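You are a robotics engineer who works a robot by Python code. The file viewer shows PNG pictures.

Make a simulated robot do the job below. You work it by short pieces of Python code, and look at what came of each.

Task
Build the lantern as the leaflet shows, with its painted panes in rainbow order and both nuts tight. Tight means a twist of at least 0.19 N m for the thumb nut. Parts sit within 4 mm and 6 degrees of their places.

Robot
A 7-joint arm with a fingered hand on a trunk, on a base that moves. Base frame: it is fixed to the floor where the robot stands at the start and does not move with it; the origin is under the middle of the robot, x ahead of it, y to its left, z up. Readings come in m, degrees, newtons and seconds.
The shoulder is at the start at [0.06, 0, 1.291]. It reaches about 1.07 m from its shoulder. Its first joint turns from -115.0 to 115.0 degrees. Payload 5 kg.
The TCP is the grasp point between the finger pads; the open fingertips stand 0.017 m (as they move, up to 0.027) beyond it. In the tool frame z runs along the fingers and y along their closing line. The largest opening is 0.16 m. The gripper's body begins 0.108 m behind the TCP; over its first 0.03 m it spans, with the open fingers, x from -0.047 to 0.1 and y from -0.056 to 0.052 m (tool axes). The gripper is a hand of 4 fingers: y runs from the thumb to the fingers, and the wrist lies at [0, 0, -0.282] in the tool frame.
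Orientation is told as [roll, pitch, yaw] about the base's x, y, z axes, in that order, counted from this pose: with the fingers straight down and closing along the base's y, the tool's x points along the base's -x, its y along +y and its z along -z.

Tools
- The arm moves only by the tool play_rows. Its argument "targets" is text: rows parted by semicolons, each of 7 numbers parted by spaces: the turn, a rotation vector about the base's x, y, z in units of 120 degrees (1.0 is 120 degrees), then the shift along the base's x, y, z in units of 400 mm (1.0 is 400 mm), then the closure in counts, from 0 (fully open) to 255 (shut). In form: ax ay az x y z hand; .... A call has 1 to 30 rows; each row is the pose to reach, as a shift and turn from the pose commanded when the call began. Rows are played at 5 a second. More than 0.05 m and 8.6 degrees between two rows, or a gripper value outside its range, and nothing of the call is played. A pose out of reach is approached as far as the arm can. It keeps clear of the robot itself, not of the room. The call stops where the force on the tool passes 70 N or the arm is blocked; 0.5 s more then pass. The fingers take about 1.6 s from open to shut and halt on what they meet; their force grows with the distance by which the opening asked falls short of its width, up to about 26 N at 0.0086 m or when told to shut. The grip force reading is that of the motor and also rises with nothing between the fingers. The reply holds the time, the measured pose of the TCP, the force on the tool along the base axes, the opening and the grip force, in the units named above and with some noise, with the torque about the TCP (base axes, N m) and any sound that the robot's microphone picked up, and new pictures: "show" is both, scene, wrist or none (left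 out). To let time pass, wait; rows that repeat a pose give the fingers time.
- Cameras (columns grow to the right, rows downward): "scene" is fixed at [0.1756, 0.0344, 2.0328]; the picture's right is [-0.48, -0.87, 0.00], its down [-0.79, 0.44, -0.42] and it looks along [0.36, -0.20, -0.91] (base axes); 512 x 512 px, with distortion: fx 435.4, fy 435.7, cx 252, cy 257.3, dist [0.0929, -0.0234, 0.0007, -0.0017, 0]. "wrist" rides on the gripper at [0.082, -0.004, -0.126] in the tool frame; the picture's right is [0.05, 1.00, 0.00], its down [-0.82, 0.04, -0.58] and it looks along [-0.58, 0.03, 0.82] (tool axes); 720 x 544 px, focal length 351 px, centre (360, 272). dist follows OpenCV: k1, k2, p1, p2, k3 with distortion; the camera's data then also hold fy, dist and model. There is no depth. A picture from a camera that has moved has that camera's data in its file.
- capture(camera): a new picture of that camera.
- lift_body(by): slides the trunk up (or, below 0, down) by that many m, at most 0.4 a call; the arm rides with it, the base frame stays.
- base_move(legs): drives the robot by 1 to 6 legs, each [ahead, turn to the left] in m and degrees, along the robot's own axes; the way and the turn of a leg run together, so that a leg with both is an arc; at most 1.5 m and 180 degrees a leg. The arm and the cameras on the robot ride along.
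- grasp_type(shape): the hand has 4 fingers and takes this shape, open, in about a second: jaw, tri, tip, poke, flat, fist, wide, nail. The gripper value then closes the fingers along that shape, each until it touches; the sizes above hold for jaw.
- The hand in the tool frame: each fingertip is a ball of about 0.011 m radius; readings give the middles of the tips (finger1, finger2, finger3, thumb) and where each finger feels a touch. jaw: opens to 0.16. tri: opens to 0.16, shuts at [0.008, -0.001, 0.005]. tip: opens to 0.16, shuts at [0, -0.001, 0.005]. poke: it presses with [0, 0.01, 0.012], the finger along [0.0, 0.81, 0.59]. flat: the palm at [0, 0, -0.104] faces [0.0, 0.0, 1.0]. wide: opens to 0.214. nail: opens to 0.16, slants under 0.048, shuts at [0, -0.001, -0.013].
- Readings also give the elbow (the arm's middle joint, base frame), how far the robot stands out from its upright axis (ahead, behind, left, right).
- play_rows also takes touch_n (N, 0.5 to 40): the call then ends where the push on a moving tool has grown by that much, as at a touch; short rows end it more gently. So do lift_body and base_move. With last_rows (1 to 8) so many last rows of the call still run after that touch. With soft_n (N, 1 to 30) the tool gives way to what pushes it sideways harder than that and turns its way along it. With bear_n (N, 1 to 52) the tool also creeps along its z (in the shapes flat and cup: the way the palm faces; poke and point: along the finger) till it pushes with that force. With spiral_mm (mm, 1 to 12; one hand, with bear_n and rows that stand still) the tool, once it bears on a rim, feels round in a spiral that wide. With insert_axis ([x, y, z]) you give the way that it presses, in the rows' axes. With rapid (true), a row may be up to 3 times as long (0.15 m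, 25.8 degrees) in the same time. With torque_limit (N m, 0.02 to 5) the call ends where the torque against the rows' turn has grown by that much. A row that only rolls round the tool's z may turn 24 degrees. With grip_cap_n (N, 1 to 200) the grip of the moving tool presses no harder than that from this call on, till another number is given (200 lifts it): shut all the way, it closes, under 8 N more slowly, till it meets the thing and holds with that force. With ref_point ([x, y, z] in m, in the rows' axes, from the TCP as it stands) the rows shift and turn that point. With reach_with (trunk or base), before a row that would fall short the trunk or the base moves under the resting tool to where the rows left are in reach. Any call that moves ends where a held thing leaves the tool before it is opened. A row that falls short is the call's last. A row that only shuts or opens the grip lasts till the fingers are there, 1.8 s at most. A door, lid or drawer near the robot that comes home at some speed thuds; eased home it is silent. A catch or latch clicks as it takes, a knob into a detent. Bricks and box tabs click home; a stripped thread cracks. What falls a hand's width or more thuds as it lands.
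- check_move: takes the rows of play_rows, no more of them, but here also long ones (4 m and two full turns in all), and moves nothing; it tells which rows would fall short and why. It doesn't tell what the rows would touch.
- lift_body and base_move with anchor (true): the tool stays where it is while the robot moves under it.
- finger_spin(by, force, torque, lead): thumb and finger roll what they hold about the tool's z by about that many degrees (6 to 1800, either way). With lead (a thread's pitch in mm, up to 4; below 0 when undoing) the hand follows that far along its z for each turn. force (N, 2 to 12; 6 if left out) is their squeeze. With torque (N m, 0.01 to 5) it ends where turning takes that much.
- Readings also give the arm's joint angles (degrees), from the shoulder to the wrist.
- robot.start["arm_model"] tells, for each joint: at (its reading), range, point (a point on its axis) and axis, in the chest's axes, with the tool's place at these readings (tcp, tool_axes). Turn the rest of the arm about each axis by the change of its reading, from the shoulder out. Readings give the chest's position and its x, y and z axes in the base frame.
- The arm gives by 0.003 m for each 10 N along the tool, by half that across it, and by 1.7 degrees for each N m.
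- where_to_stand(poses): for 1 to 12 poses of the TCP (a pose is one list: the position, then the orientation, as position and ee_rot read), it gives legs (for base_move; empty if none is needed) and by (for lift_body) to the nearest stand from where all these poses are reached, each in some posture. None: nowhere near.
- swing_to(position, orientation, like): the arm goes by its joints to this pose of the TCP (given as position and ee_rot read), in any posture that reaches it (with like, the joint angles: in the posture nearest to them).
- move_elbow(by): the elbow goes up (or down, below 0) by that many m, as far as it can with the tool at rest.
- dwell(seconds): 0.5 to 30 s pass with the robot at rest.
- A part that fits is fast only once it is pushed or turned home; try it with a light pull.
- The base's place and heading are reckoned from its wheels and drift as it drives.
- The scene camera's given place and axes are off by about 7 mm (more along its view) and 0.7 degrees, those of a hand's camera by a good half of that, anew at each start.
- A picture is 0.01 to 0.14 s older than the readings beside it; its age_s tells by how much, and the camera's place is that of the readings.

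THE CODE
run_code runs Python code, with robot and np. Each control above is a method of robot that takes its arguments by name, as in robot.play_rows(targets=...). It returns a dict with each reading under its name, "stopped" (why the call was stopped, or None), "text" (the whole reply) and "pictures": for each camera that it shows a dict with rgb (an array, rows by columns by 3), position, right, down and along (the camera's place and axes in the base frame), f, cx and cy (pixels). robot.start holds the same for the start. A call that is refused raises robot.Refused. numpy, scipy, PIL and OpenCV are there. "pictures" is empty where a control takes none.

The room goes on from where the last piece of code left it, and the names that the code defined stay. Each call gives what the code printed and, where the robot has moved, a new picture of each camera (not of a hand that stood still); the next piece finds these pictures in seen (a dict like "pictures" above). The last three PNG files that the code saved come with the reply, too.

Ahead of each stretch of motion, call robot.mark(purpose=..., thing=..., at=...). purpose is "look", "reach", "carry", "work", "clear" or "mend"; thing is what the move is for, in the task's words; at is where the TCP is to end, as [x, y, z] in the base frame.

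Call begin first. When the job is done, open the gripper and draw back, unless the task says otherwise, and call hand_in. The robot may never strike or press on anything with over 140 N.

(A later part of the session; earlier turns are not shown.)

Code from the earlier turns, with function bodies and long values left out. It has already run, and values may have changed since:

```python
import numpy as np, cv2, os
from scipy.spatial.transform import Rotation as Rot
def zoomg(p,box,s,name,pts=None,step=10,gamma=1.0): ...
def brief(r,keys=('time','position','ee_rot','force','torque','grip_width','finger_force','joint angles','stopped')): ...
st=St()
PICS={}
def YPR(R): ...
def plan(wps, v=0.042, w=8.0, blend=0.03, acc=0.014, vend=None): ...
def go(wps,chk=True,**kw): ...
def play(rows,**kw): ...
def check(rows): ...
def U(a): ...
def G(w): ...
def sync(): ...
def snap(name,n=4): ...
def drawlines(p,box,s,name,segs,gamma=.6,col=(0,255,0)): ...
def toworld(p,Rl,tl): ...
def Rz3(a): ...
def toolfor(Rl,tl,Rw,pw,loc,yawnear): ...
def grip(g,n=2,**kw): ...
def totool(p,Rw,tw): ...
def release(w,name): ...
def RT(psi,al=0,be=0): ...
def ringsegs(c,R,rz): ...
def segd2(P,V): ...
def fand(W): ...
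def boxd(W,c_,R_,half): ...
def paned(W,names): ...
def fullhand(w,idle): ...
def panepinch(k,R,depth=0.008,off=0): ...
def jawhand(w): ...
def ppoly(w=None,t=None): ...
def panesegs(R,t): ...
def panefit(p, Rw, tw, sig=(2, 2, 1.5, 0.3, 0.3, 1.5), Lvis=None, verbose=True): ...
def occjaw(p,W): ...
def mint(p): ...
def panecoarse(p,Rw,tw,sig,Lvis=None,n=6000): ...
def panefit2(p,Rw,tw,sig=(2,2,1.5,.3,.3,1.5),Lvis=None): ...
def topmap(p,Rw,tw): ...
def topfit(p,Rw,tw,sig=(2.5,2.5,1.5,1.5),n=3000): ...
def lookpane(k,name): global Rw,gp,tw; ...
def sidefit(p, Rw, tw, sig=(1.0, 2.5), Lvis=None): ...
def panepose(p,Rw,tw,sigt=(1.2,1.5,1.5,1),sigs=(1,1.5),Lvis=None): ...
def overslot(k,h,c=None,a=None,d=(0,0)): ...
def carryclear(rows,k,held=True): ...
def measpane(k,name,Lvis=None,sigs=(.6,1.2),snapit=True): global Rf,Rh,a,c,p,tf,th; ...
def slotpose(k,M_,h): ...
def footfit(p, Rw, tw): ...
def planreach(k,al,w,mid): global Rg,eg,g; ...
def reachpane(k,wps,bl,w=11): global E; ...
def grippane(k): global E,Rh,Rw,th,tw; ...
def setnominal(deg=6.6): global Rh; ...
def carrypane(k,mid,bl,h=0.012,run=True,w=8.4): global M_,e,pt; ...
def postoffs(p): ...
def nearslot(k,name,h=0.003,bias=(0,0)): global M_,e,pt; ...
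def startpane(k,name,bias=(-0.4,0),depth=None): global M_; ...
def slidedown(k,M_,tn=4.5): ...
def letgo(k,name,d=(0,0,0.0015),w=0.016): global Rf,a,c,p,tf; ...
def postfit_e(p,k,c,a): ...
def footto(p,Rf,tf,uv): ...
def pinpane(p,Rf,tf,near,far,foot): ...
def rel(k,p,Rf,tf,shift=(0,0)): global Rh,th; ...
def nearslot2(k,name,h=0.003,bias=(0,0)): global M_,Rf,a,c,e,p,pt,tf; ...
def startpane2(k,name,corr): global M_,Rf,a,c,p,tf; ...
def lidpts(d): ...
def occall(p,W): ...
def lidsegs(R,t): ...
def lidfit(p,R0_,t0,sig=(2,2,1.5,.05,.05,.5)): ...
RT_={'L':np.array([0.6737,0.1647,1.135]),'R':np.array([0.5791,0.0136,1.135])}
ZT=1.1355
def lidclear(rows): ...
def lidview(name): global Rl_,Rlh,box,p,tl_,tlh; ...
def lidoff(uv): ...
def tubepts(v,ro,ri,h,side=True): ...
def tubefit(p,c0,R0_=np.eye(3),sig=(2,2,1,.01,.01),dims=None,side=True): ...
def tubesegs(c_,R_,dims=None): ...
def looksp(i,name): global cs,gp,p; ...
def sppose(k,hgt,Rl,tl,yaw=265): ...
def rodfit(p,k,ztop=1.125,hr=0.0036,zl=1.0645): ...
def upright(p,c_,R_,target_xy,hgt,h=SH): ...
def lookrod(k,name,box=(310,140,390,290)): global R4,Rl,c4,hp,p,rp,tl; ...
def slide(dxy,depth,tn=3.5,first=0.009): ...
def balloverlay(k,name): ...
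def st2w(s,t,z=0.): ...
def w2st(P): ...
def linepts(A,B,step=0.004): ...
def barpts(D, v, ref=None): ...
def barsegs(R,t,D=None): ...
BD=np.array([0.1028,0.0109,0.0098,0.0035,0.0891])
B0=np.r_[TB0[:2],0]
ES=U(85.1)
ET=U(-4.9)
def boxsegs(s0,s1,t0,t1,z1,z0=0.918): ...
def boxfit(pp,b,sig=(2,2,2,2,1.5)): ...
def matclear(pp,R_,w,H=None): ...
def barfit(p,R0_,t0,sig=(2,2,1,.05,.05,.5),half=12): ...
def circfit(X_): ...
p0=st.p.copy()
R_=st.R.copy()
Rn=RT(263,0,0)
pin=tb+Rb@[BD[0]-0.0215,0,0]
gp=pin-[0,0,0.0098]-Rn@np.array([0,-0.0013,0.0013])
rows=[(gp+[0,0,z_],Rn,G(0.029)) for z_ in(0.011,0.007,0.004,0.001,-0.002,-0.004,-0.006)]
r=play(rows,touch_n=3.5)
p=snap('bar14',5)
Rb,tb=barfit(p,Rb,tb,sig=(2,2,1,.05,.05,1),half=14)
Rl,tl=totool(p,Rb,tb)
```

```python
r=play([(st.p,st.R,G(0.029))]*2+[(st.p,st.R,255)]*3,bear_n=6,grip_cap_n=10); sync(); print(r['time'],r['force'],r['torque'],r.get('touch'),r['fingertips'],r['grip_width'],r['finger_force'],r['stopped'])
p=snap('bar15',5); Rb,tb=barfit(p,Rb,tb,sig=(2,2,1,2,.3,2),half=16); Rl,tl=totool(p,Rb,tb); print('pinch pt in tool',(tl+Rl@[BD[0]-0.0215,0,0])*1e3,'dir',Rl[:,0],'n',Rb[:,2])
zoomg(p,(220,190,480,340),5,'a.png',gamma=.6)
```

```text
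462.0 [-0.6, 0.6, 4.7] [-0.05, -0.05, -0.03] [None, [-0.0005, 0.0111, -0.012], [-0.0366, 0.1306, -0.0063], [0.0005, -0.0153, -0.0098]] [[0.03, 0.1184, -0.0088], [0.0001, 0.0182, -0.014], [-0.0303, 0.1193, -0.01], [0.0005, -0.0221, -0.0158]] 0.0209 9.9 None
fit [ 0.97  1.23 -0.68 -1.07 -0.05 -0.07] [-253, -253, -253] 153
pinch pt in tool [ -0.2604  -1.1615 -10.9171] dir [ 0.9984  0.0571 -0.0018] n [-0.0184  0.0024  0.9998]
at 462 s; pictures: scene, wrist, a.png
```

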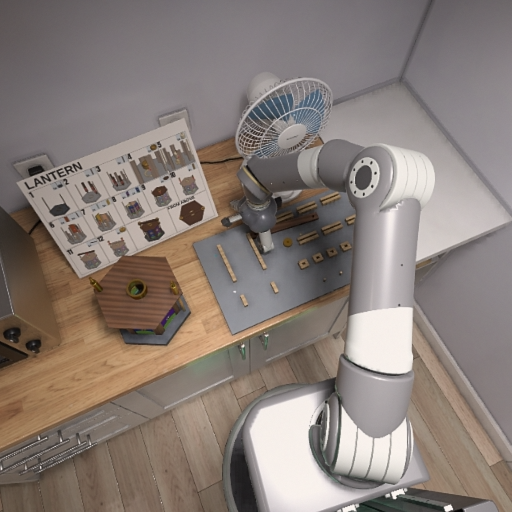

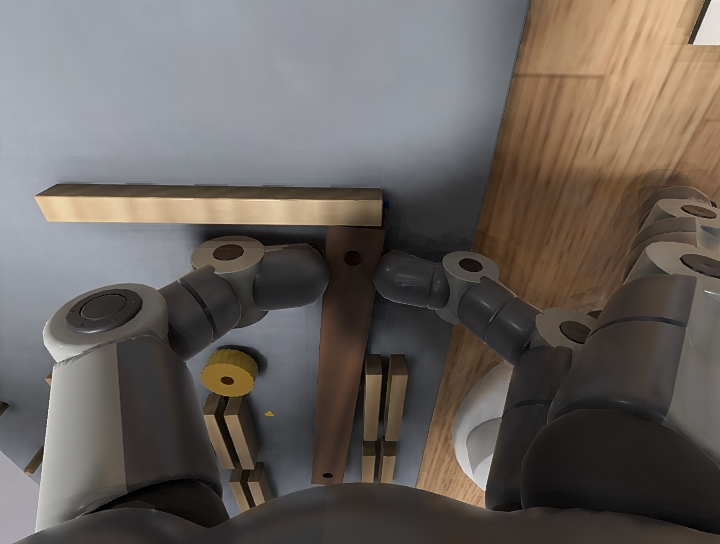

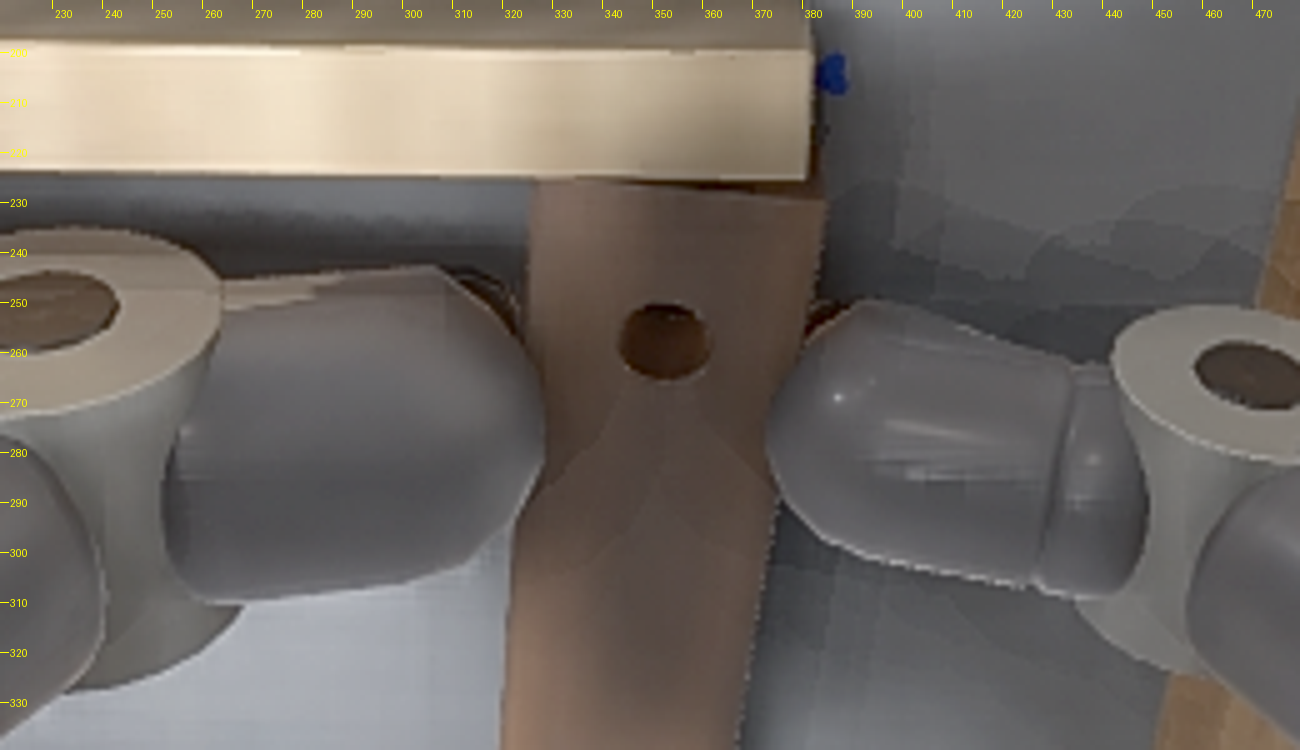

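```python
robot.mark(purpose='carry',thing='handle bar',at=list(st2w(325,-10,0.932)))
p0=st.p.copy(); R_=st.R.copy(); r=play([(p0+[0,0,z_]-ES*0.0008*min(z_/0.004,1),R_,255) for z_ in(0.002,0.0045,0.008,0.013,0.019)]); sync(); print(r['time'],r['force'],r['finger_force'],r.get('touch'),r['fingertips'],r['stopped'])
p=snap('bar16',5); zoomg(p,(220,190,480,500),3,'b.png',gamma=.6)
for pit in(0,-5):
    Rw,tw=toworld(p,Rl,tl); pv=tw+Rw@[BD[0]-0.0215,0,0]; R2=Rw@Rot.from_euler('y',pit,degrees=True).as_matrix(); t2=pv-R2@[BD[0]-0.0215,0,0]
    Rb,tb=barfit(p,R2,t2,sig=(1.5,4,3,4,1.5,2),half=20); print(pit,'dir',Rb[:,0],'n',Rb[:,2],'ends z',(tb+Rb@[BD[0],0,0])[2],(tb-Rb@[BD[0],0,0])[2],'pinch pt in tool',p['Rt'].T@(tb+Rb@[BD[0]-0.0215,0,0]-p['tcp'])*1e3)
drawlines(p,(220,190,480,500),3,'a.png',barsegs(Rb,tb),col=(255,0,255))
```

```text
463.4 [-0.8, 0.5, 0.7] 9.9 [None, [0.0045, 0.0087, -0.004], None, [-0.0025, -0.0129, -0.003]] [[0.03, 0.0945, 0.0044], [0.0, 0.0171, -0.0118], [-0.0303, 0.0949, 0.005], [0.0005, -0.0208, -0.0145]] None
fit [-0.55 -1.79 -8.96 -2.94 -1.58  1.93] [-192, -192, -192] 161
0 dir [0.1456 0.989  0.0271] n [-0.0749 -0.0162  0.9971] ends z 0.9430590086469868 0.9374973586981847 pinch pt in tool [-0.8196 -2.0735 -4.105 ]
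fit [-0.07 -1.59 -4.09 -4.86  0.78  1.96] [-254, -254, -254] 182
-5 dir [0.1451 0.9868 0.0724] n [-0.1168 -0.0556  0.9916] ends z 0.9455207506689624 0.9306252848940847 pinch pt in tool [ 0.1501 -2.1815 -5.5917]
at 463 s; pictures: scene, wrist, b.png, a.png
```

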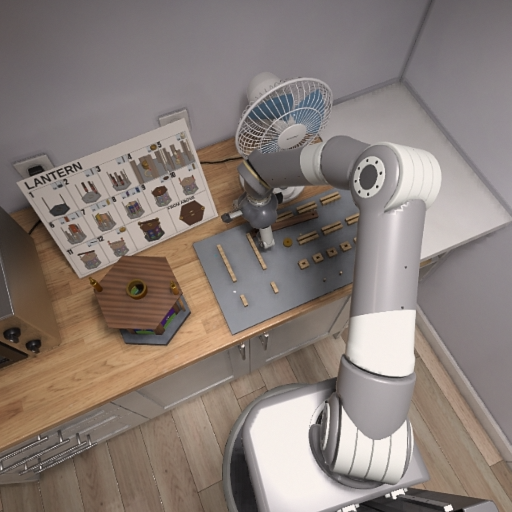

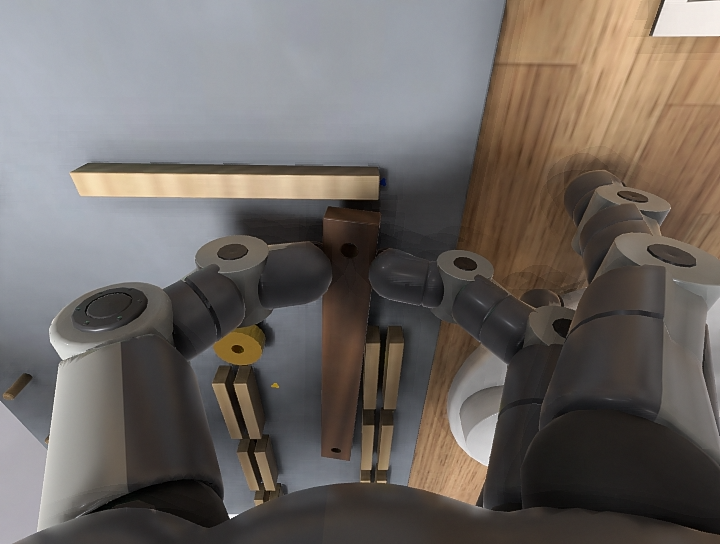

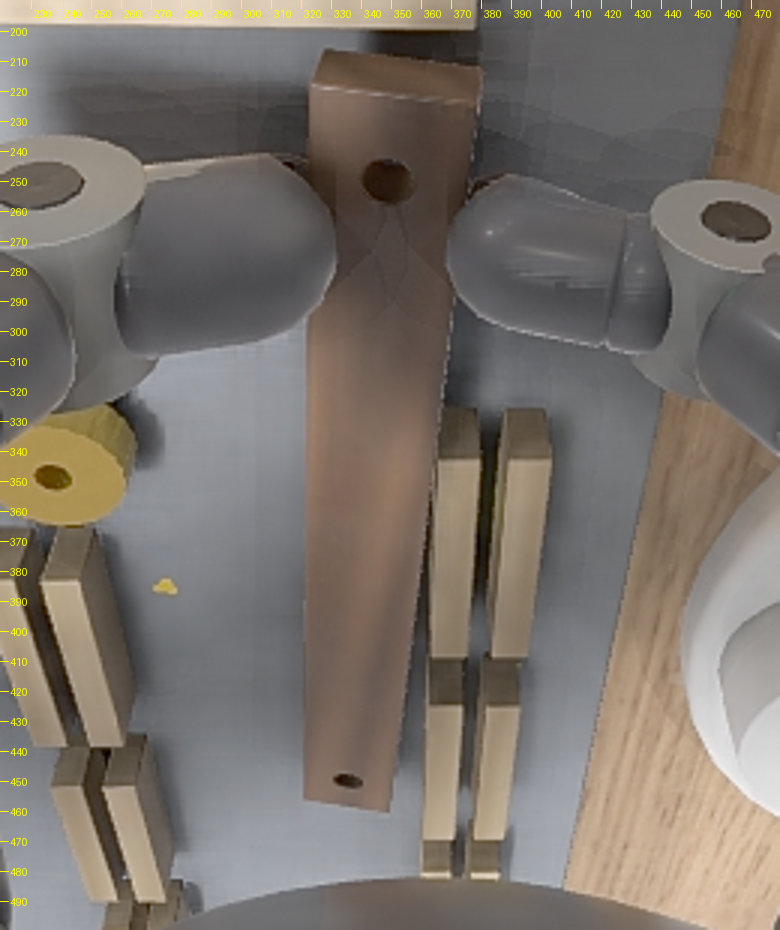

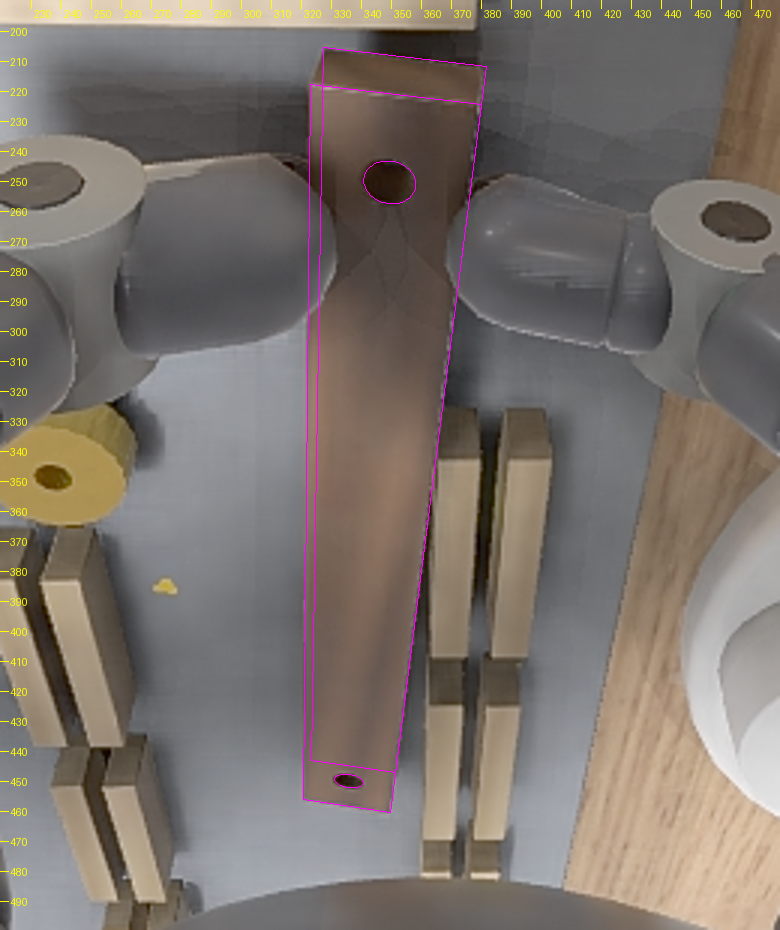

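```python
Rl,tl=totool(p,Rb,tb); p0=st.p.copy(); s0,t0=w2st(p0); e0=YPR(st.R); print(s0,t0,p0[2],e0,w2st(tb))
def pose(d,dz,dpsi,be,t_): 
    R_=RT(263+dpsi,0,be); e=YPR(R_); e[0]=263+dpsi; return (st2w(s0+d,t_,p0[2]+dz),e,None)
wps=[pose(87,0.0,2.3,0,t0-17),pose(128,0.0025,3.4,0,-9.5),pose(136,-0.0045,3.4,-4.2,-10)]
rows,_=plan(wps,v=0.02,acc=0.005,w=2.2,blend=[0.02,0.012]); print(len(rows),check(rows))
for pp,R_,g_ in rows:
    Rw=R_@Rl; tw=pp+R_@tl; a_=tw+Rw@[BD[0],0,-BD[2]]; b_=tw+Rw@[-BD[0],0,-BD[2]]; sa,sb=w2st(a_),w2st(b_)
    print(sa.round(),sb.round(),round((a_[2]-.918)*1e3,1),round((b_[2]-.918)*1e3,1),'at slat1',round((np.interp(184.5,[sb[0],sa[0]],[b_[2],a_[2]])-.918)*1e3,1))
r=play(rows); sync(); print(r['time'],r['force'],r['finger_force'],r.get('touch'),r['fingertips'],r['stopped'])
p=snap('bar17',5); Rw,tw=toworld(p,Rl,tl); Rb,tb=barfit(p,Rw,tw,sig=(2,3,3,4,1.5,2),half=20); print('dir',Rb[:,0],'n',Rb[:,2],'ends z',(tb+Rb@[BD[0],0,0])[2],(tb-Rb@[BD[0],0,0])[2],w2st(tb))
drawlines(p,(220,190,480,500),3,'a.png',barsegs(Rb,tb),col=(255,0,255))
```

```text
161.5180440467884 17.073003269896713 0.9383749886811441 [-97.1066  -0.0475   0.0904] [80.8187  9.9923]
12 every row is in reach
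fingertips at the last pose, as now bent (base frame): [[0.767, -0.107, 0.926], [0.688, -0.131, 0.944], [0.763, -0.167, 0.929], [0.65, -0.129, 0.946]]
[187.  17.] [-17.   4.] 17.8 2.9 at slat1 17.6
[196.  15.] [-9.  4.] 17.8 2.9 at slat1 17.0
[209.  12.] [4. 2.] 17.8 2.9 at slat1 16.1
[226.   9.] [21.  0.] 17.8 2.8 at slat1 14.8
[244.   5.] [39. -2.] 17.8 2.8 at slat1 13.4
[263.   1.] [58. -4.] 17.9 2.9 at slat1 12.2
[281.  -3.] [76. -6.] 18.5 3.5 at slat1 11.4
[299.  -8.] [94. -9.] 19.5 4.5 at slat1 11.1
[313. -10.] [107. -10.] 17.3 7.3 at slat1 11.1
[317. -11.] [111. -11.] 14.4 9.6 at slat1 11.3
[319. -11.] [113. -11.] 12.5 11.1 at slat1 11.6
[320. -11.] [114. -11.] 11.7 11.7 at slat1 11.7
464.9 [-0.5, -0.4, -0.1] 1.0 None [[0.03, 0.1231, -0.0128], [0.0001, 0.0082, -0.0126], [-0.0295, 0.1225, -0.0139], [-0.0003, -0.0123, -0.0135]] stopped in row 6: the held thing left the tool; the commanded pose is now the measured one
fit [  0.77 -11.23  -0.83  -0.69  -0.85   2.08] [-116, -94, -87] 176
dir [0.0811 0.9934 0.0816] n [-0.1245 -0.0711  0.9897] ends z 0.9463004318725017 0.929527991110553 [130.4742  12.2522]
at 465 s; pictures: scene, wrist, a.png
```

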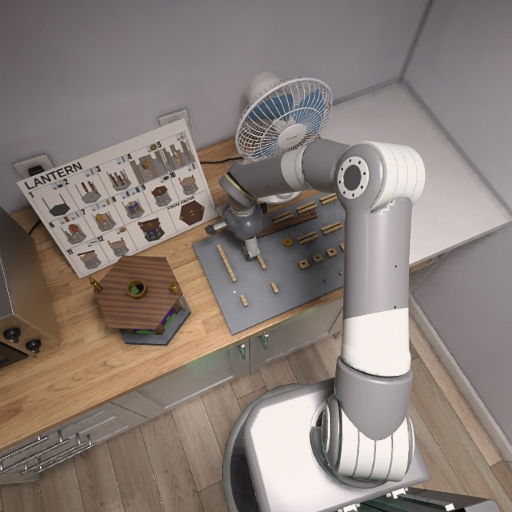

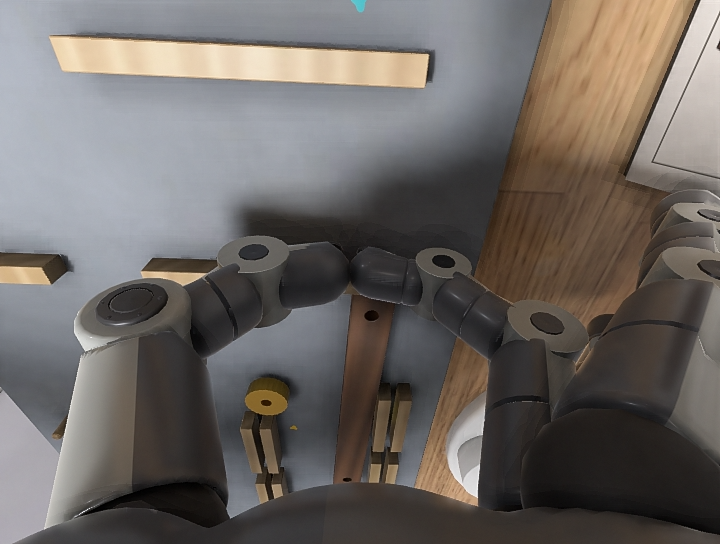

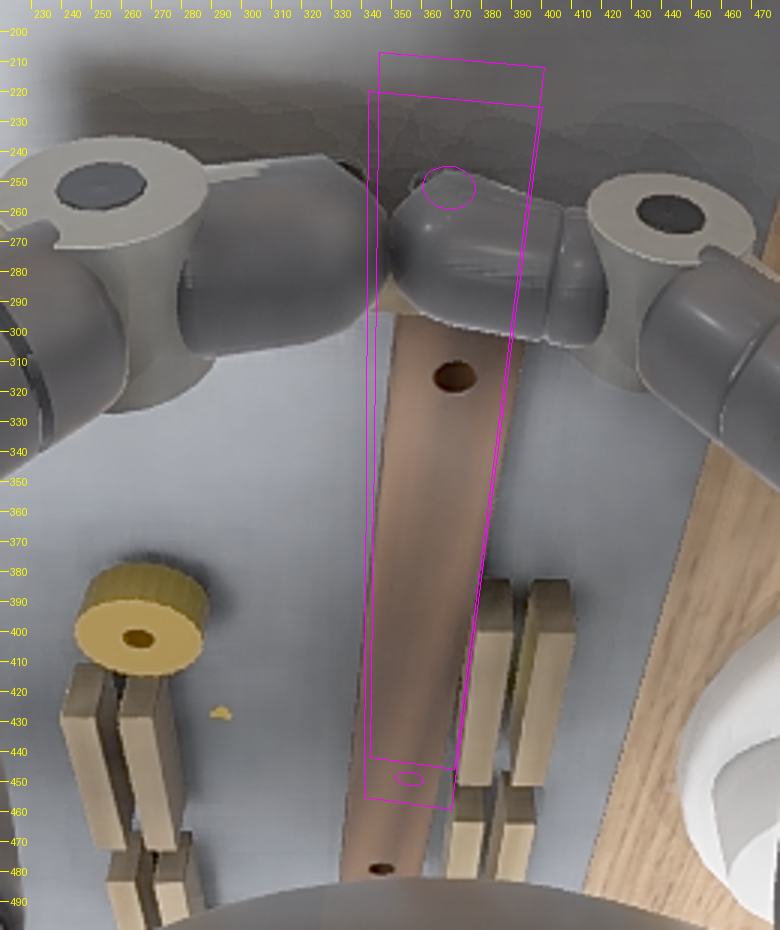

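```python
print(st.p,w2st(st.p),YPR(st.R))
Rb=Rz3(81); tb=st2w(81.5,9,0.929); Rb,tb=barfit(p,Rb,tb,sig=(2,3,1,.05,.05,1.5),half=16); print('az',np.degrees(np.arctan2(Rb[1,0],Rb[0,0])),w2st(tb),tb[2],'end',w2st(tb+Rb@[BD[0],0,0]))
print('slat2',boxfit(p,(275.2,285.5,-92.3,28,10.5),(1.5,1.5,1.5,1.5,.7)))
drawlines(p,(130,220,480,500),3,'a.png',barsegs(Rb,tb)+boxsegs(184.5,195,-92.5,28,.9285),col=(255,0,255))
q_=PICS['bar16']; print('slat in the lift picture',boxfit(q_,(184.5,195,-92.3,28,10.5),(1.5,1.5,1.5,1.5,1.5)))
Rw,tw=toworld(q_,Rl,tl); print([ (w2st(tw+Rw@[BD[0],y_,-BD[2]]).round(1),round((tw+Rw@[BD[0],y_,-BD[2]])[2]*1e3-918,1)) for y_ in(-.011,.011)])
```

```text
[ 0.6791 -0.2202  0.9377] [210.976    5.8895] [-95.5657  -0.1358  -0.1408]
fit [ 1.93 -1.66  1.92 -0.    0.01  1.03] [-222, -222, -222] 147
az 82.02516079727992 [83.304  10.7921] 0.9309172692392976 end [185.956   16.3063]
slat2 [276.4445 286.2662 -93.7884  28.1347  10.6962]
slat in the lift picture [185.254  195.1421 -93.9994  26.8975  11.7272]
[(array([183.1,  28.2]), np.float64(19.0)), (array([184.5,   6.4]), np.float64(16.6))]
at 465 s; pictures: a.png
```

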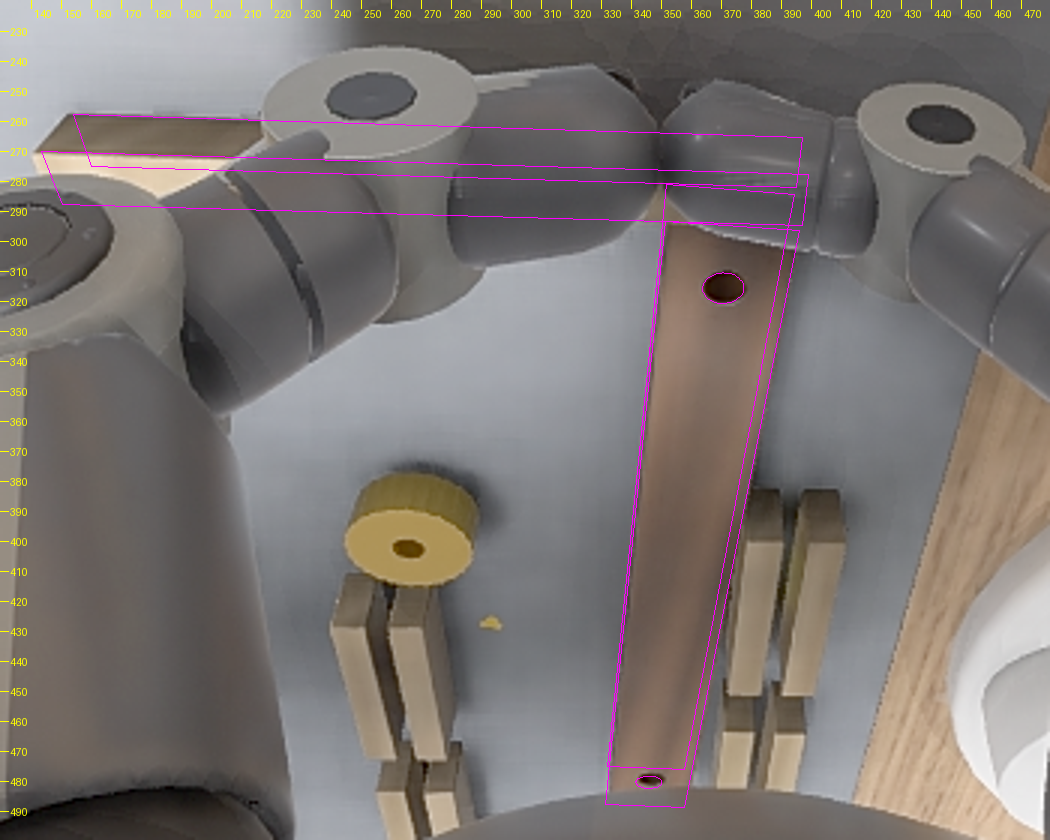

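```python
tb_=tb+st2w(-1.2,0,0)-B0; tb_[2]=0.9292
Rn=RT(263.5,0,0); en=YPR(Rn); en[0]=263.5; pin=tb_+Rb@[BD[0]-0.0225,0,0]
gp=pin-[0,0,0.0098]-Rn@np.array([0,-0.0013,0.0013]); print(gp,w2st(gp))
robot.mark(purpose='mend',thing='handle bar',at=list(gp))
r=go([(gp+[0,0,0.018]+ES*0.004,en,G(0.031)),(gp+[0,0,0.0135],en,None)],chk=False,v=0.025,acc=0.01,blend=0.006); sync()
p=snap('bar18',5); Rb,tb=barfit(p,Rb,tb_,sig=(2,2,1,.05,.05,1),half=14); Rl,tl=totool(p,Rb,tb); print('pinch pt in tool',(tl+Rl@[BD[0]-0.0225,0,0])*1e3,'dir',Rl[:,0],r['fingertips'])
pin=tb+Rb@[BD[0]-0.0225,0,0]; gp=pin-[0,0,0.0098]-Rn@np.array([0,-0.0013,0.0013]); print((gp-st.p)*1e3)
assert np.linalg.norm((gp-st.p)[:2])<0.004
rows=[(gp+[0,0,z_],Rn,G(0.031)) for z_ in(0.011,0.007,0.004,0.001,-0.002,-0.004,-0.006)]
r=play(rows,touch_n=3.5); sync(); print(r['time'],r['force'],r.get('touch'),r['fingertips'],r['grip_width'],r['stopped'])
p=snap('bar19',5); Rb,tb=barfit(p,Rb,tb,sig=(2,2,1,.05,.05,1),half=14); Rl,tl=totool(p,Rb,tb); print('pinch pt in tool',(tl+Rl@[BD[0]-0.0225,0,0])*1e3,'dir',Rl[:,0],w2st(st.p))
```

```text
[ 0.6854 -0.2696  0.9207] [162.2521  16.3989]
fit [ 0.23 -0.63 -0.22 -0.   -0.02  0.25] [-339, -339, -339] 182
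pinch pt in tool [ 0.9848 -1.793   3.9549] dir [ 0.9997  0.0244 -0.002 ] [[0.0298, 0.124, -0.0153], [0.0, 0.0258, -0.0125], [-0.0297, 0.1243, -0.0151], [-0.0003, -0.0275, -0.0133]]
[ -0.3892   1.0228 -12.4537]
468.1 [-0.2, 0.2, 1.5] [None, [-0.0017, 0.0205, -0.0008], None, [-0.0002, -0.0285, -0.0002]] [[0.0298, 0.124, -0.0153], [0.0, 0.0258, -0.0125], [-0.0297, 0.1243, -0.0151], [-0.0003, -0.0275, -0.0133]] 0.0305 stopped in row 7: the force on the tool changed by as much as was asked; the commanded pose now lies on the row's line, as far along as the tool got
fit [-0.07  0.19  1.53  0.    0.   -0.2 ] [-289, -289, -289] 166
pinch pt in tool [-1.5114 -1.3173 -8.8845] dir [0.9998 0.0183 0.0007] [163.8976  16.8664]
at 468 s; pictures: scene, wrist
```

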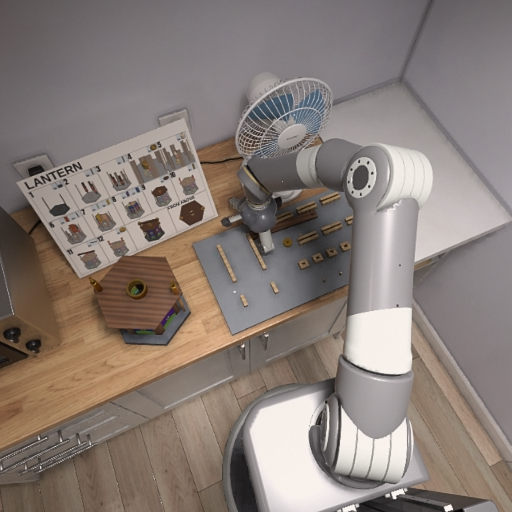

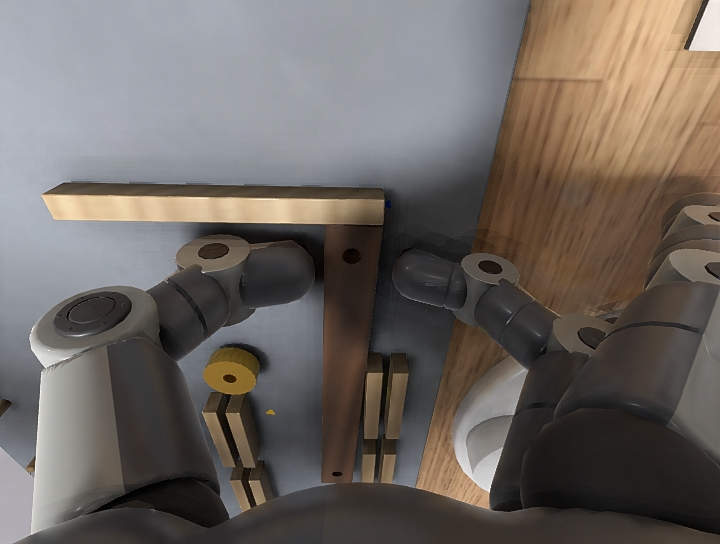

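```python
def pullrows():
    p0=st.p.copy(); s0,t0=w2st(p0); rows=[]
    T=[(-0.6,4,0,0,0),(-1.2,12,1.5,0,0),(-1.0,22,3.5,0,0),(5,29,5,0,.03),(19,31,5.5,.3,.13),(40,31,5.5,.9,.3),(64,31,5.5,1.5,.5),(88,31,5.5,2.1,.7),(108,31,5.5,2.6,.87),(123,29,4.5,2.9,.97),(132,24,2.2,3,1),(135,18.5,-.5,3,1),(136,15.5,-2.0,3,1)]
    for d,h,be,dp,f in T: rows.append((st2w(s0+d,t0+(-10-t0)*f,p0[2]+h*1e-3),Rz3(dp)@st.R@Rot.from_euler('y',be,degrees=True).as_matrix(),255))
    return rows
rows=pullrows(); print(check(rows)); print((rows[4][1]@[1,0,0]).round(3))
assert (rows[4][1]@[1,0,0])[2]>0.05
r=play([(st.p,st.R,G(0.031))]*1+[(st.p,st.R,255)]*3,bear_n=6,grip_cap_n=10); sync(); sep=(r['fingertips'][1][1]-r['fingertips'][3][1])*1e3; print(r['time'],r['force'],r.get('touch'),r['fingertips'],r['finger_force'],sep,st.p)
if sep<41.6:
    robot.mark(purpose='carry',thing='handle bar',at=list(rows[-1][0]))
    r=play(pullrows()); sync(); print(r['time'],r['force'],r['finger_force'],r.get('touch'),r['fingertips'],r['stopped'],w2st(st.p),st.p[2])
```

```text
every row is in reach
fingertips at the last pose, as now bent (base frame): [[0.795, -0.107, 0.95], [0.695, -0.13, 0.948], [0.791, -0.166, 0.952], [0.642, -0.126, 0.95]]
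[0.114 0.989 0.097]
469.8 [-0.9, 0.4, 3.3] [None, [0.0, 0.0105, -0.012], None, [0.0001, -0.0142, -0.01]] [[0.0301, 0.1113, -0.0041], [0.0002, 0.0177, -0.0135], [-0.0297, 0.1109, -0.0035], [-0.0006, -0.0218, -0.0154]] 9.7 39.5 [ 0.6855 -0.2674  0.9197]
472.7 [-0.5, 1.1, 3.6] 9.9 [None, [0.0001, 0.0098, -0.0026], None, [-0.0011, -0.0123, -0.0042]] [[0.0295, 0.0947, 0.005], [0.0008, 0.017, -0.0114], [-0.03, 0.0951, 0.0053], [0.0003, -0.0205, -0.0152]] None [301.1612  -9.8842] 0.9353346167757668
at 473 s; pictures: scene, wrist
```

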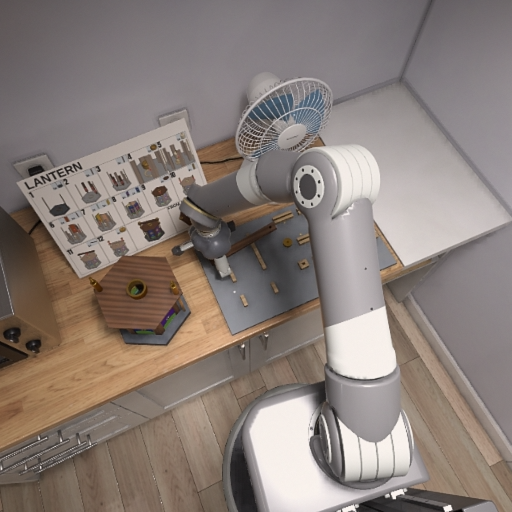

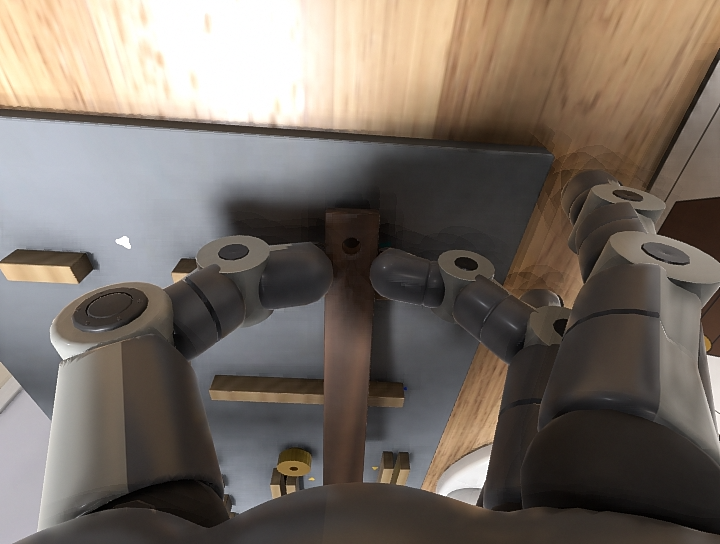

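```python
release(0.036,'handle bar')
p=snap('bar20',5); Rb=Rz3(85.3); tb=st2w(220,-10,0.9385); Rb,tb=barfit(p,Rb,tb,sig=(3,3,1.5,.5,.3,1.5),half=16); print('az',np.degrees(np.arctan2(Rb[1,0],Rb[0,0])),w2st(tb),tb[2],Rb[:,2],st.last['fingertips'])
print('slat1',boxfit(p,(184.5,195,-92.3,28,10.5),(1.5,1.5,1.5,1.5,1)))
drawlines(p,(150,180,480,500),3,'a.png',barsegs(Rb,tb)+boxsegs(184.5,195,-92.5,28,.9285)+boxsegs(275.2,285.5,-92.5,28,.9285),col=(255,0,255))
```

```text
released 474.4 0.0359 [-0.1, 0.4, -0.9]
fit [-2.89  1.17  3.03  0.01  0.02 -0.14] [-299, -299, -299] 182
az 85.16194919468009 [217.1036 -11.1608] 0.941526980852359 [0.0003 0.0004 1.    ] [[0.0295, 0.1213, -0.0116], [0.0002, 0.0288, -0.0116], [-0.0301, 0.1251, -0.0148], [-0.0001, -0.0307, -0.0143]]
slat1 [183.1399 193.4336 -94.0756  27.3255  11.5813]
at 474 s; pictures: scene, wrist, a.png
```

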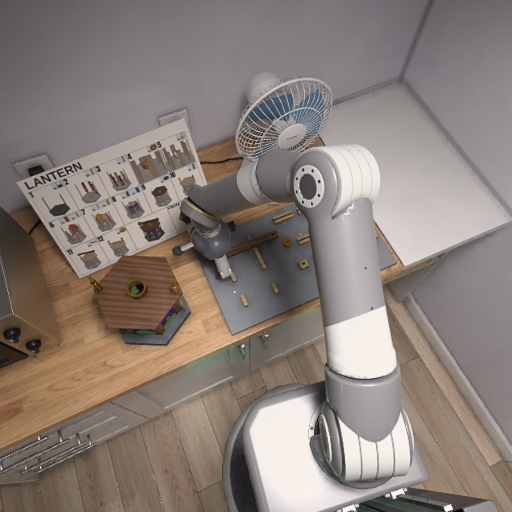

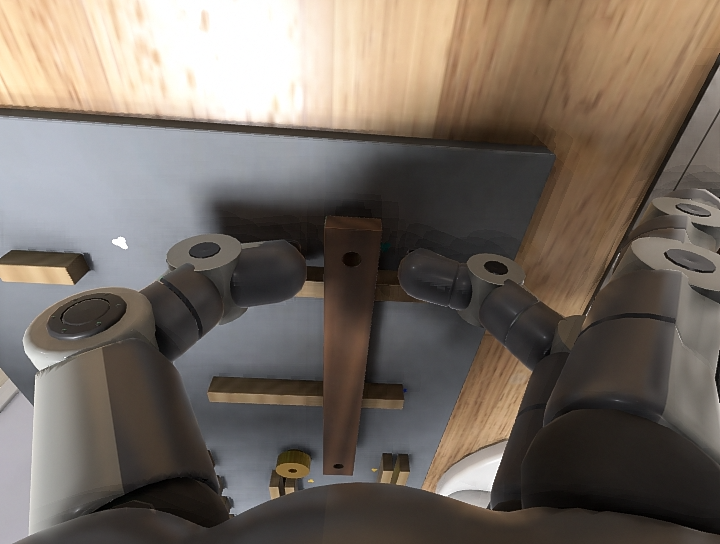

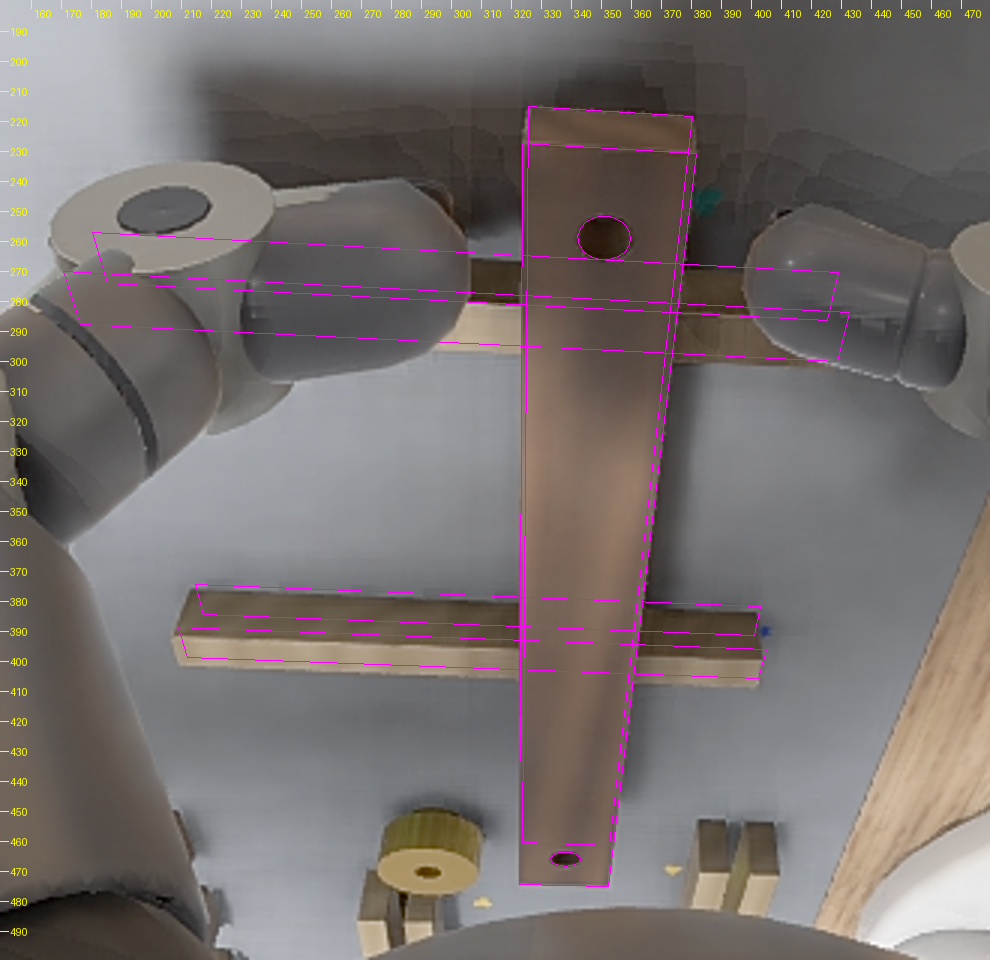

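```python
Rg=RT(265.1,-2.5,0); eg=YPR(Rg); eg[0]=265.1
cen=st2w(235.5,-11,0); up=cen+[0,0,0.976]
r=go([(st.p+[0,0,0.024],None,None),(up,eg,G(0.06))],chk=False,blend=0.018)
robot.mark(purpose='reach',thing='handle bar',at=list(cen+[0,0,0.944]))
r=robot.grasp_type(shape='jaw'); st.last=r; st.g=0; sync()
hov=cen+[0,0,0.958]+Rg@[0,0.001,0]
r=play([(st.p+(hov-st.p)*f,Rg,G(0.034)*g_) for f,g_ in((.05,.2),(.15,.4),(.3,.6),(.5,.8),(.7,1),(.9,1),(1,1))]); sync(); print(r['time'],r['fingertips'],r.get('touch'))
p=snap('bar21',5); Rb,tb=barfit(p,Rb,tb,sig=(2,2,1.5,.1,.1,1),half=16); Rl,tl=totool(p,Rb,tb); print('centre in tool',tl*1e3,Rl[:,0],w2st(tb),tb[2],'hand',w2st(p['tcp']),p['tcp'][2])
s1=boxfit(p,(184.5,195,-92.3,28,11),(1.5,1.5,1.5,1.5,1)); s2=boxfit(p,(275.2,285.5,-92.3,28,11),(1.5,1.5,1.5,1.5,1)); print(s1,s2)
drawlines(p,(150,20,500,420),2.6,'a.png',barsegs(Rb,tb)+boxsegs(*s1[:4],.918+s1[4]/1e3)+boxsegs(*s2[:4],.918+s2[4]/1e3),col=(255,0,255))
```

```text
478.7 [[0.0308, 0.0303, 0.0062], [-0.0001, 0.0323, 0.007], [-0.0299, 0.031, 0.0062], [0.0, -0.0472, 0.0048]] None
fit [ 1.37 -0.77 -1.46  0.01 -0.01  0.04] [-325, -325, -325] 168
centre in tool [-18.0245  -1.4875  17.2951] [1.     0.0032 0.0024] [218.4691 -10.3976] 0.9400628727166459 hand [236.4614  -9.7662] 0.9574438346222356
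[185.8614 196.2497 -88.41    26.9152  10.2203] [277.527  287.3662 -92.3026  28.2657  11.2028]
at 479 s; pictures: scene, wrist, a.png
```

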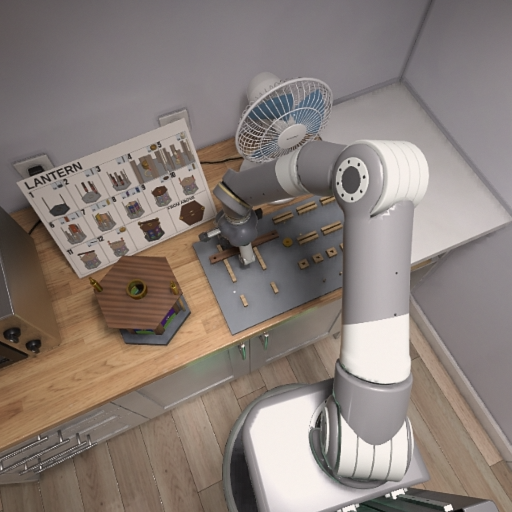

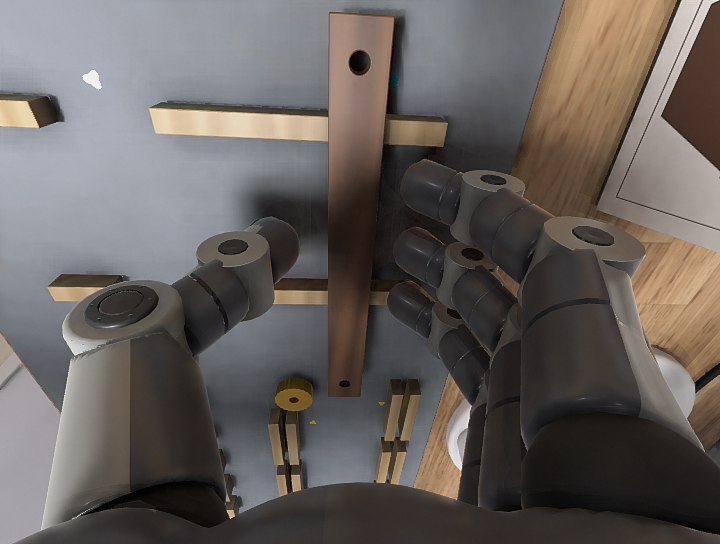

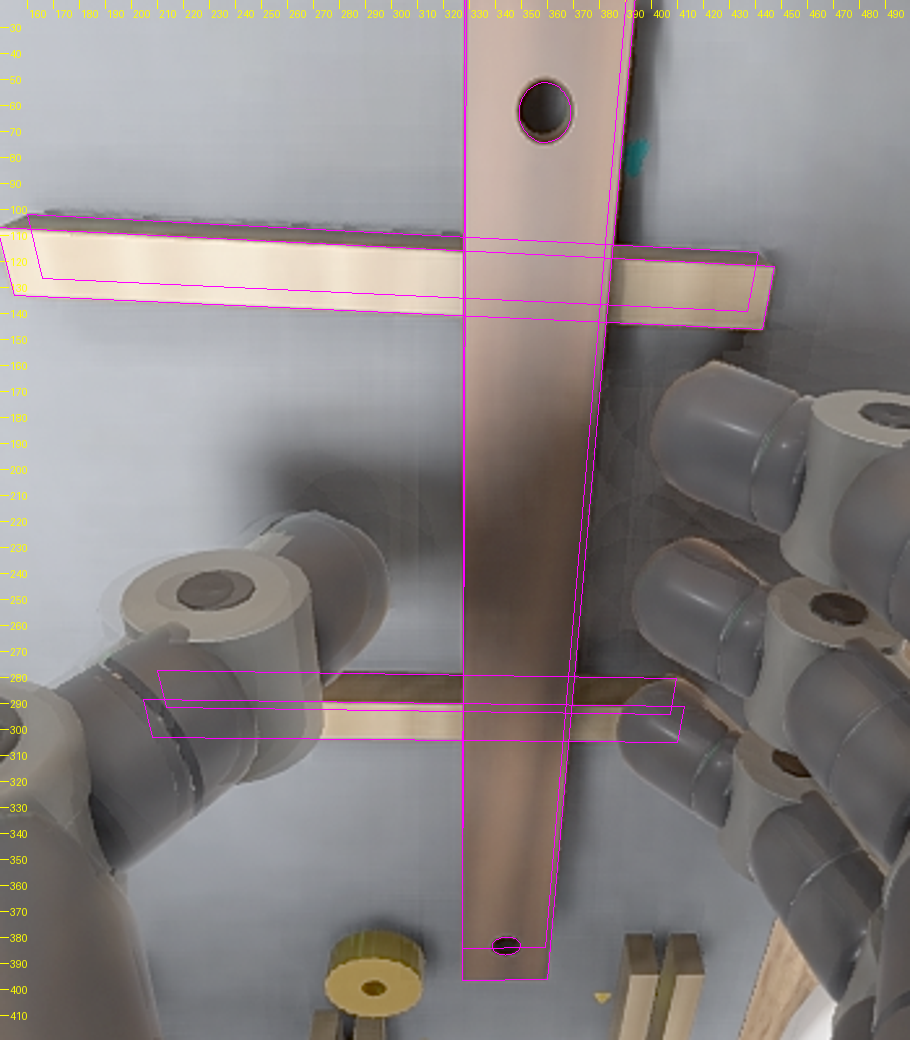

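```python
gp=st.p+ES*0.0015-ET*0.0003-[0,0,0.0146]; R_=st.R.copy(); p0=st.p.copy()
rows=[(np.r_[gp[:2],p0[2]-z_],R_,G(0.03)) for z_ in(0.002,0.006,0.010,0.013,0.0146)]
r=play(rows,touch_n=2.5); sync(); print(r['time'],r['force'],r.get('touch'),r['fingertips'],r['stopped'])
p=snap('bar22',5); Rb,tb=barfit(p,Rb,tb,sig=(2,2,1.5,.1,.1,1),half=16); Rl,tl=totool(p,Rb,tb); print('centre in tool',tl*1e3,Rl[:,0])
if tl[2]<0.0052:
    r=grip(255,2,grip_cap_n=14)
    p=snap('bar23',5); Rb,tb=barfit(p,Rb,tb,sig=(2,2,1.5,2,.5,1),half=16); Rl,tl=totool(p,Rb,tb); print('centre in tool',tl*1e3,Rl[:,0],Rb[:,2])
```

```text
480.3 [-0.8, -0.2, -0.9] None [[0.0298, 0.0243, 0.0057], [0.0002, 0.0249, 0.0061], [-0.03, 0.0235, 0.0059], [0.0, -0.0258, 0.0031]] None
fit [-1.23  0.54  1.36 -0.01 -0.02  0.05] [-333, -333, -333] 168
centre in tool [-19.565    0.5557   2.331 ] [1.     0.0026 0.0027]
t 481.6 w 0.0209 F 14.1 touch [[0.0303, 0.0125, 0.0057], [0.0001, 0.0111, 0.0059], [-0.0299, 0.0109, 0.0052], [-0.0004, -0.0106, 0.0038]] tips [[0.0302, 0.02, 0.0062], [-0.0001, 0.0185, 0.0055], [-0.0298, 0.0187, 0.0065], [-0.0002, -0.0213, 0.0022]] force [-0.4, -0.9, 1.3] None
fit [-0.01  0.6   0.72  0.26 -0.42  0.  ] [-318, -317, -317] 157
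centre in tool [-19.6237  -0.1135   1.6503] [ 1.      0.0032 -0.0043] [ 0.0041 -0.0079  1.    ]
at 482 s; pictures: scene, wrist
```

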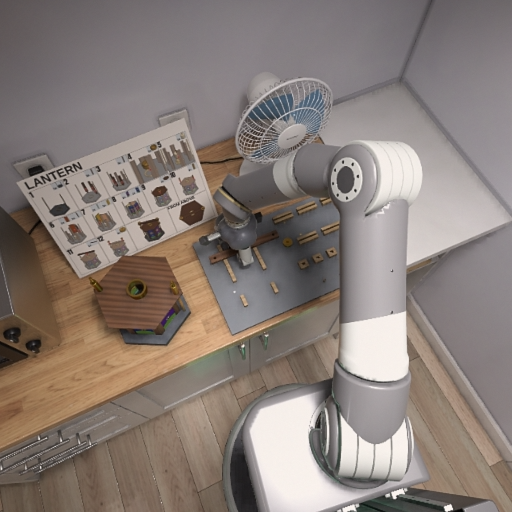

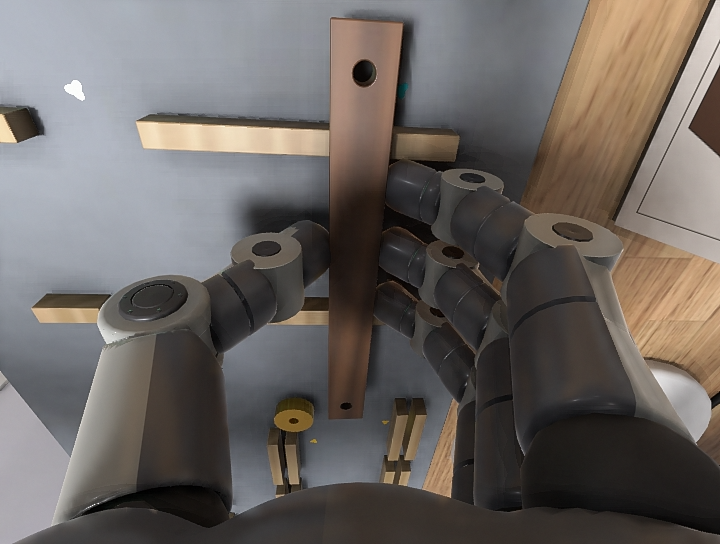

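```python
RM_=(RT_['L']+RT_['R'])/2; RM_[2]=ZT; azr=np.degrees(np.arctan2(*(RT_['L']-RT_['R'])[1::-1])); print(RM_,azr)
pos,e=toolfor(Rl,tl,Rz3(azr),RM_+[0,0,0.012],[0,0,-BD[2]],238); print(pos,e)
wps=[(st.p+[0,0,0.05],None,None),((0.655,-0.15,1.18),(252,e[1],e[2]),None),(pos+[0,-0.01,0.028],e,None),(pos,e,None)]
rows,_=plan(wps,blend=[0.03,0.07,0.022],v=0.038,acc=0.011); print(len(rows),check(rows))
for pp,R_,g_ in rows:
    Rw=R_@Rl; tw=pp+R_@tl; print((tw+Rw@[BD[0],0,-BD[2]]).round(3),end=' ')
carryclear(rows,'none',False)
robot.mark(purpose='carry',thing='handle bar',at=list(pos-[0,0,0.0375]))
r=go(wps,blend=[0.03,0.07,0.022],v=0.038,acc=0.011); sync(); brief(r); print(r.get('touch'))
p=snap('bar24',6); Rw,tw=toworld(p,Rl,tl); Rb,tb=barfit(p,Rw,tw,sig=(1.5,1.5,1.5,3,1,.7),half=14); Rl,tl=totool(p,Rb,tb); print('centre in tool',tl*1e3,Rl[:,0],Rb[:,2])
drawlines(p,(200,0,520,440),2.5,'a.png',barsegs(Rb,tb)+lidsegs(Rz3(58),np.array([0.627,0.088,1.0645]))+sum([ringsegs(np.r_[RT_[k][:2],ZT],np.eye(3),[(.002,0),(.007,-.0255)]) for k in 'LR'],[]),col=(255,0,255))
```

```text
[0.6264 0.0892 1.1355] 57.95032823291296
[0.6368 0.1058 1.1589] [238.1207  -0.2526   2.8141]
16 every row is in reach
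fingertips at the last pose, as now bent (base frame): [[0.671, 0.121, 1.153], [0.654, 0.097, 1.153], [0.638, 0.071, 1.154], [0.62, 0.118, 1.154]]
[ 0.671 -0.11   0.942] [ 0.671 -0.11   0.961] [ 0.671 -0.107  0.992] [ 0.673 -0.1    1.028] [ 0.675 -0.092  1.065] [ 0.677 -0.085  1.101] [ 0.679 -0.072  1.135] [ 0.681 -0.045  1.16 ] [ 0.681 -0.011  1.17 ] [0.681 0.025 1.171] [0.681 0.061 1.172] [0.681 0.097 1.173] [0.681 0.133 1.175] [0.681 0.162 1.171] [0.681 0.173 1.156] [0.681 0.176 1.148] fan    [99, 99, 99, 99, 99, 99, 99, 99, 99, 99, 99, 99, 99, 99, 99, 99]
panes  [99, 99, 99, 99, 99, 99, 99, 99, 99, 99, 99, 99, 99, 99, 99, 99]
posts  [99, 99, 99, 99, 99, 99, 99, 99, 99, 99, 99, 99, 99, 99, 94, 86]
rods   [99, 99, 99, 99, 99, 99, 99, 99, 99, 75, 58, 54, 59, 56, 38, 31]
{'time': 485.4, 'position': [0.6351, 0.1072, 1.1581], 'ee_rot': [2.9, -0.4, -121.9], 'force': [-0.1, -0.6, -1.0], 'torque': [-0.01, -0.01, 0.01], 'grip_width': 0.0208, 'finger_force': 14.1, 'joint angles': [-8.2, 32.5, 43.1, 97.5, -47.7, 70.3, 60.4], 'stopped': None}
[[0.0309, 0.0107, 0.0052], [-0.0002, 0.0106, 0.0047], [-0.0304, 0.0108, 0.005], [-0.0002, -0.0115, 0.0035]]
fit [ 0.36 -0.09  0.2   0.74 -0.13  0.08] [-343, -343, -343] 155
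centre in tool [-19.2689  -0.0166   1.4517] [ 1.      0.002  -0.0066] [ 0.0113 -0.0085  0.9999]
at 485 s; pictures: scene, wrist, a.png
```

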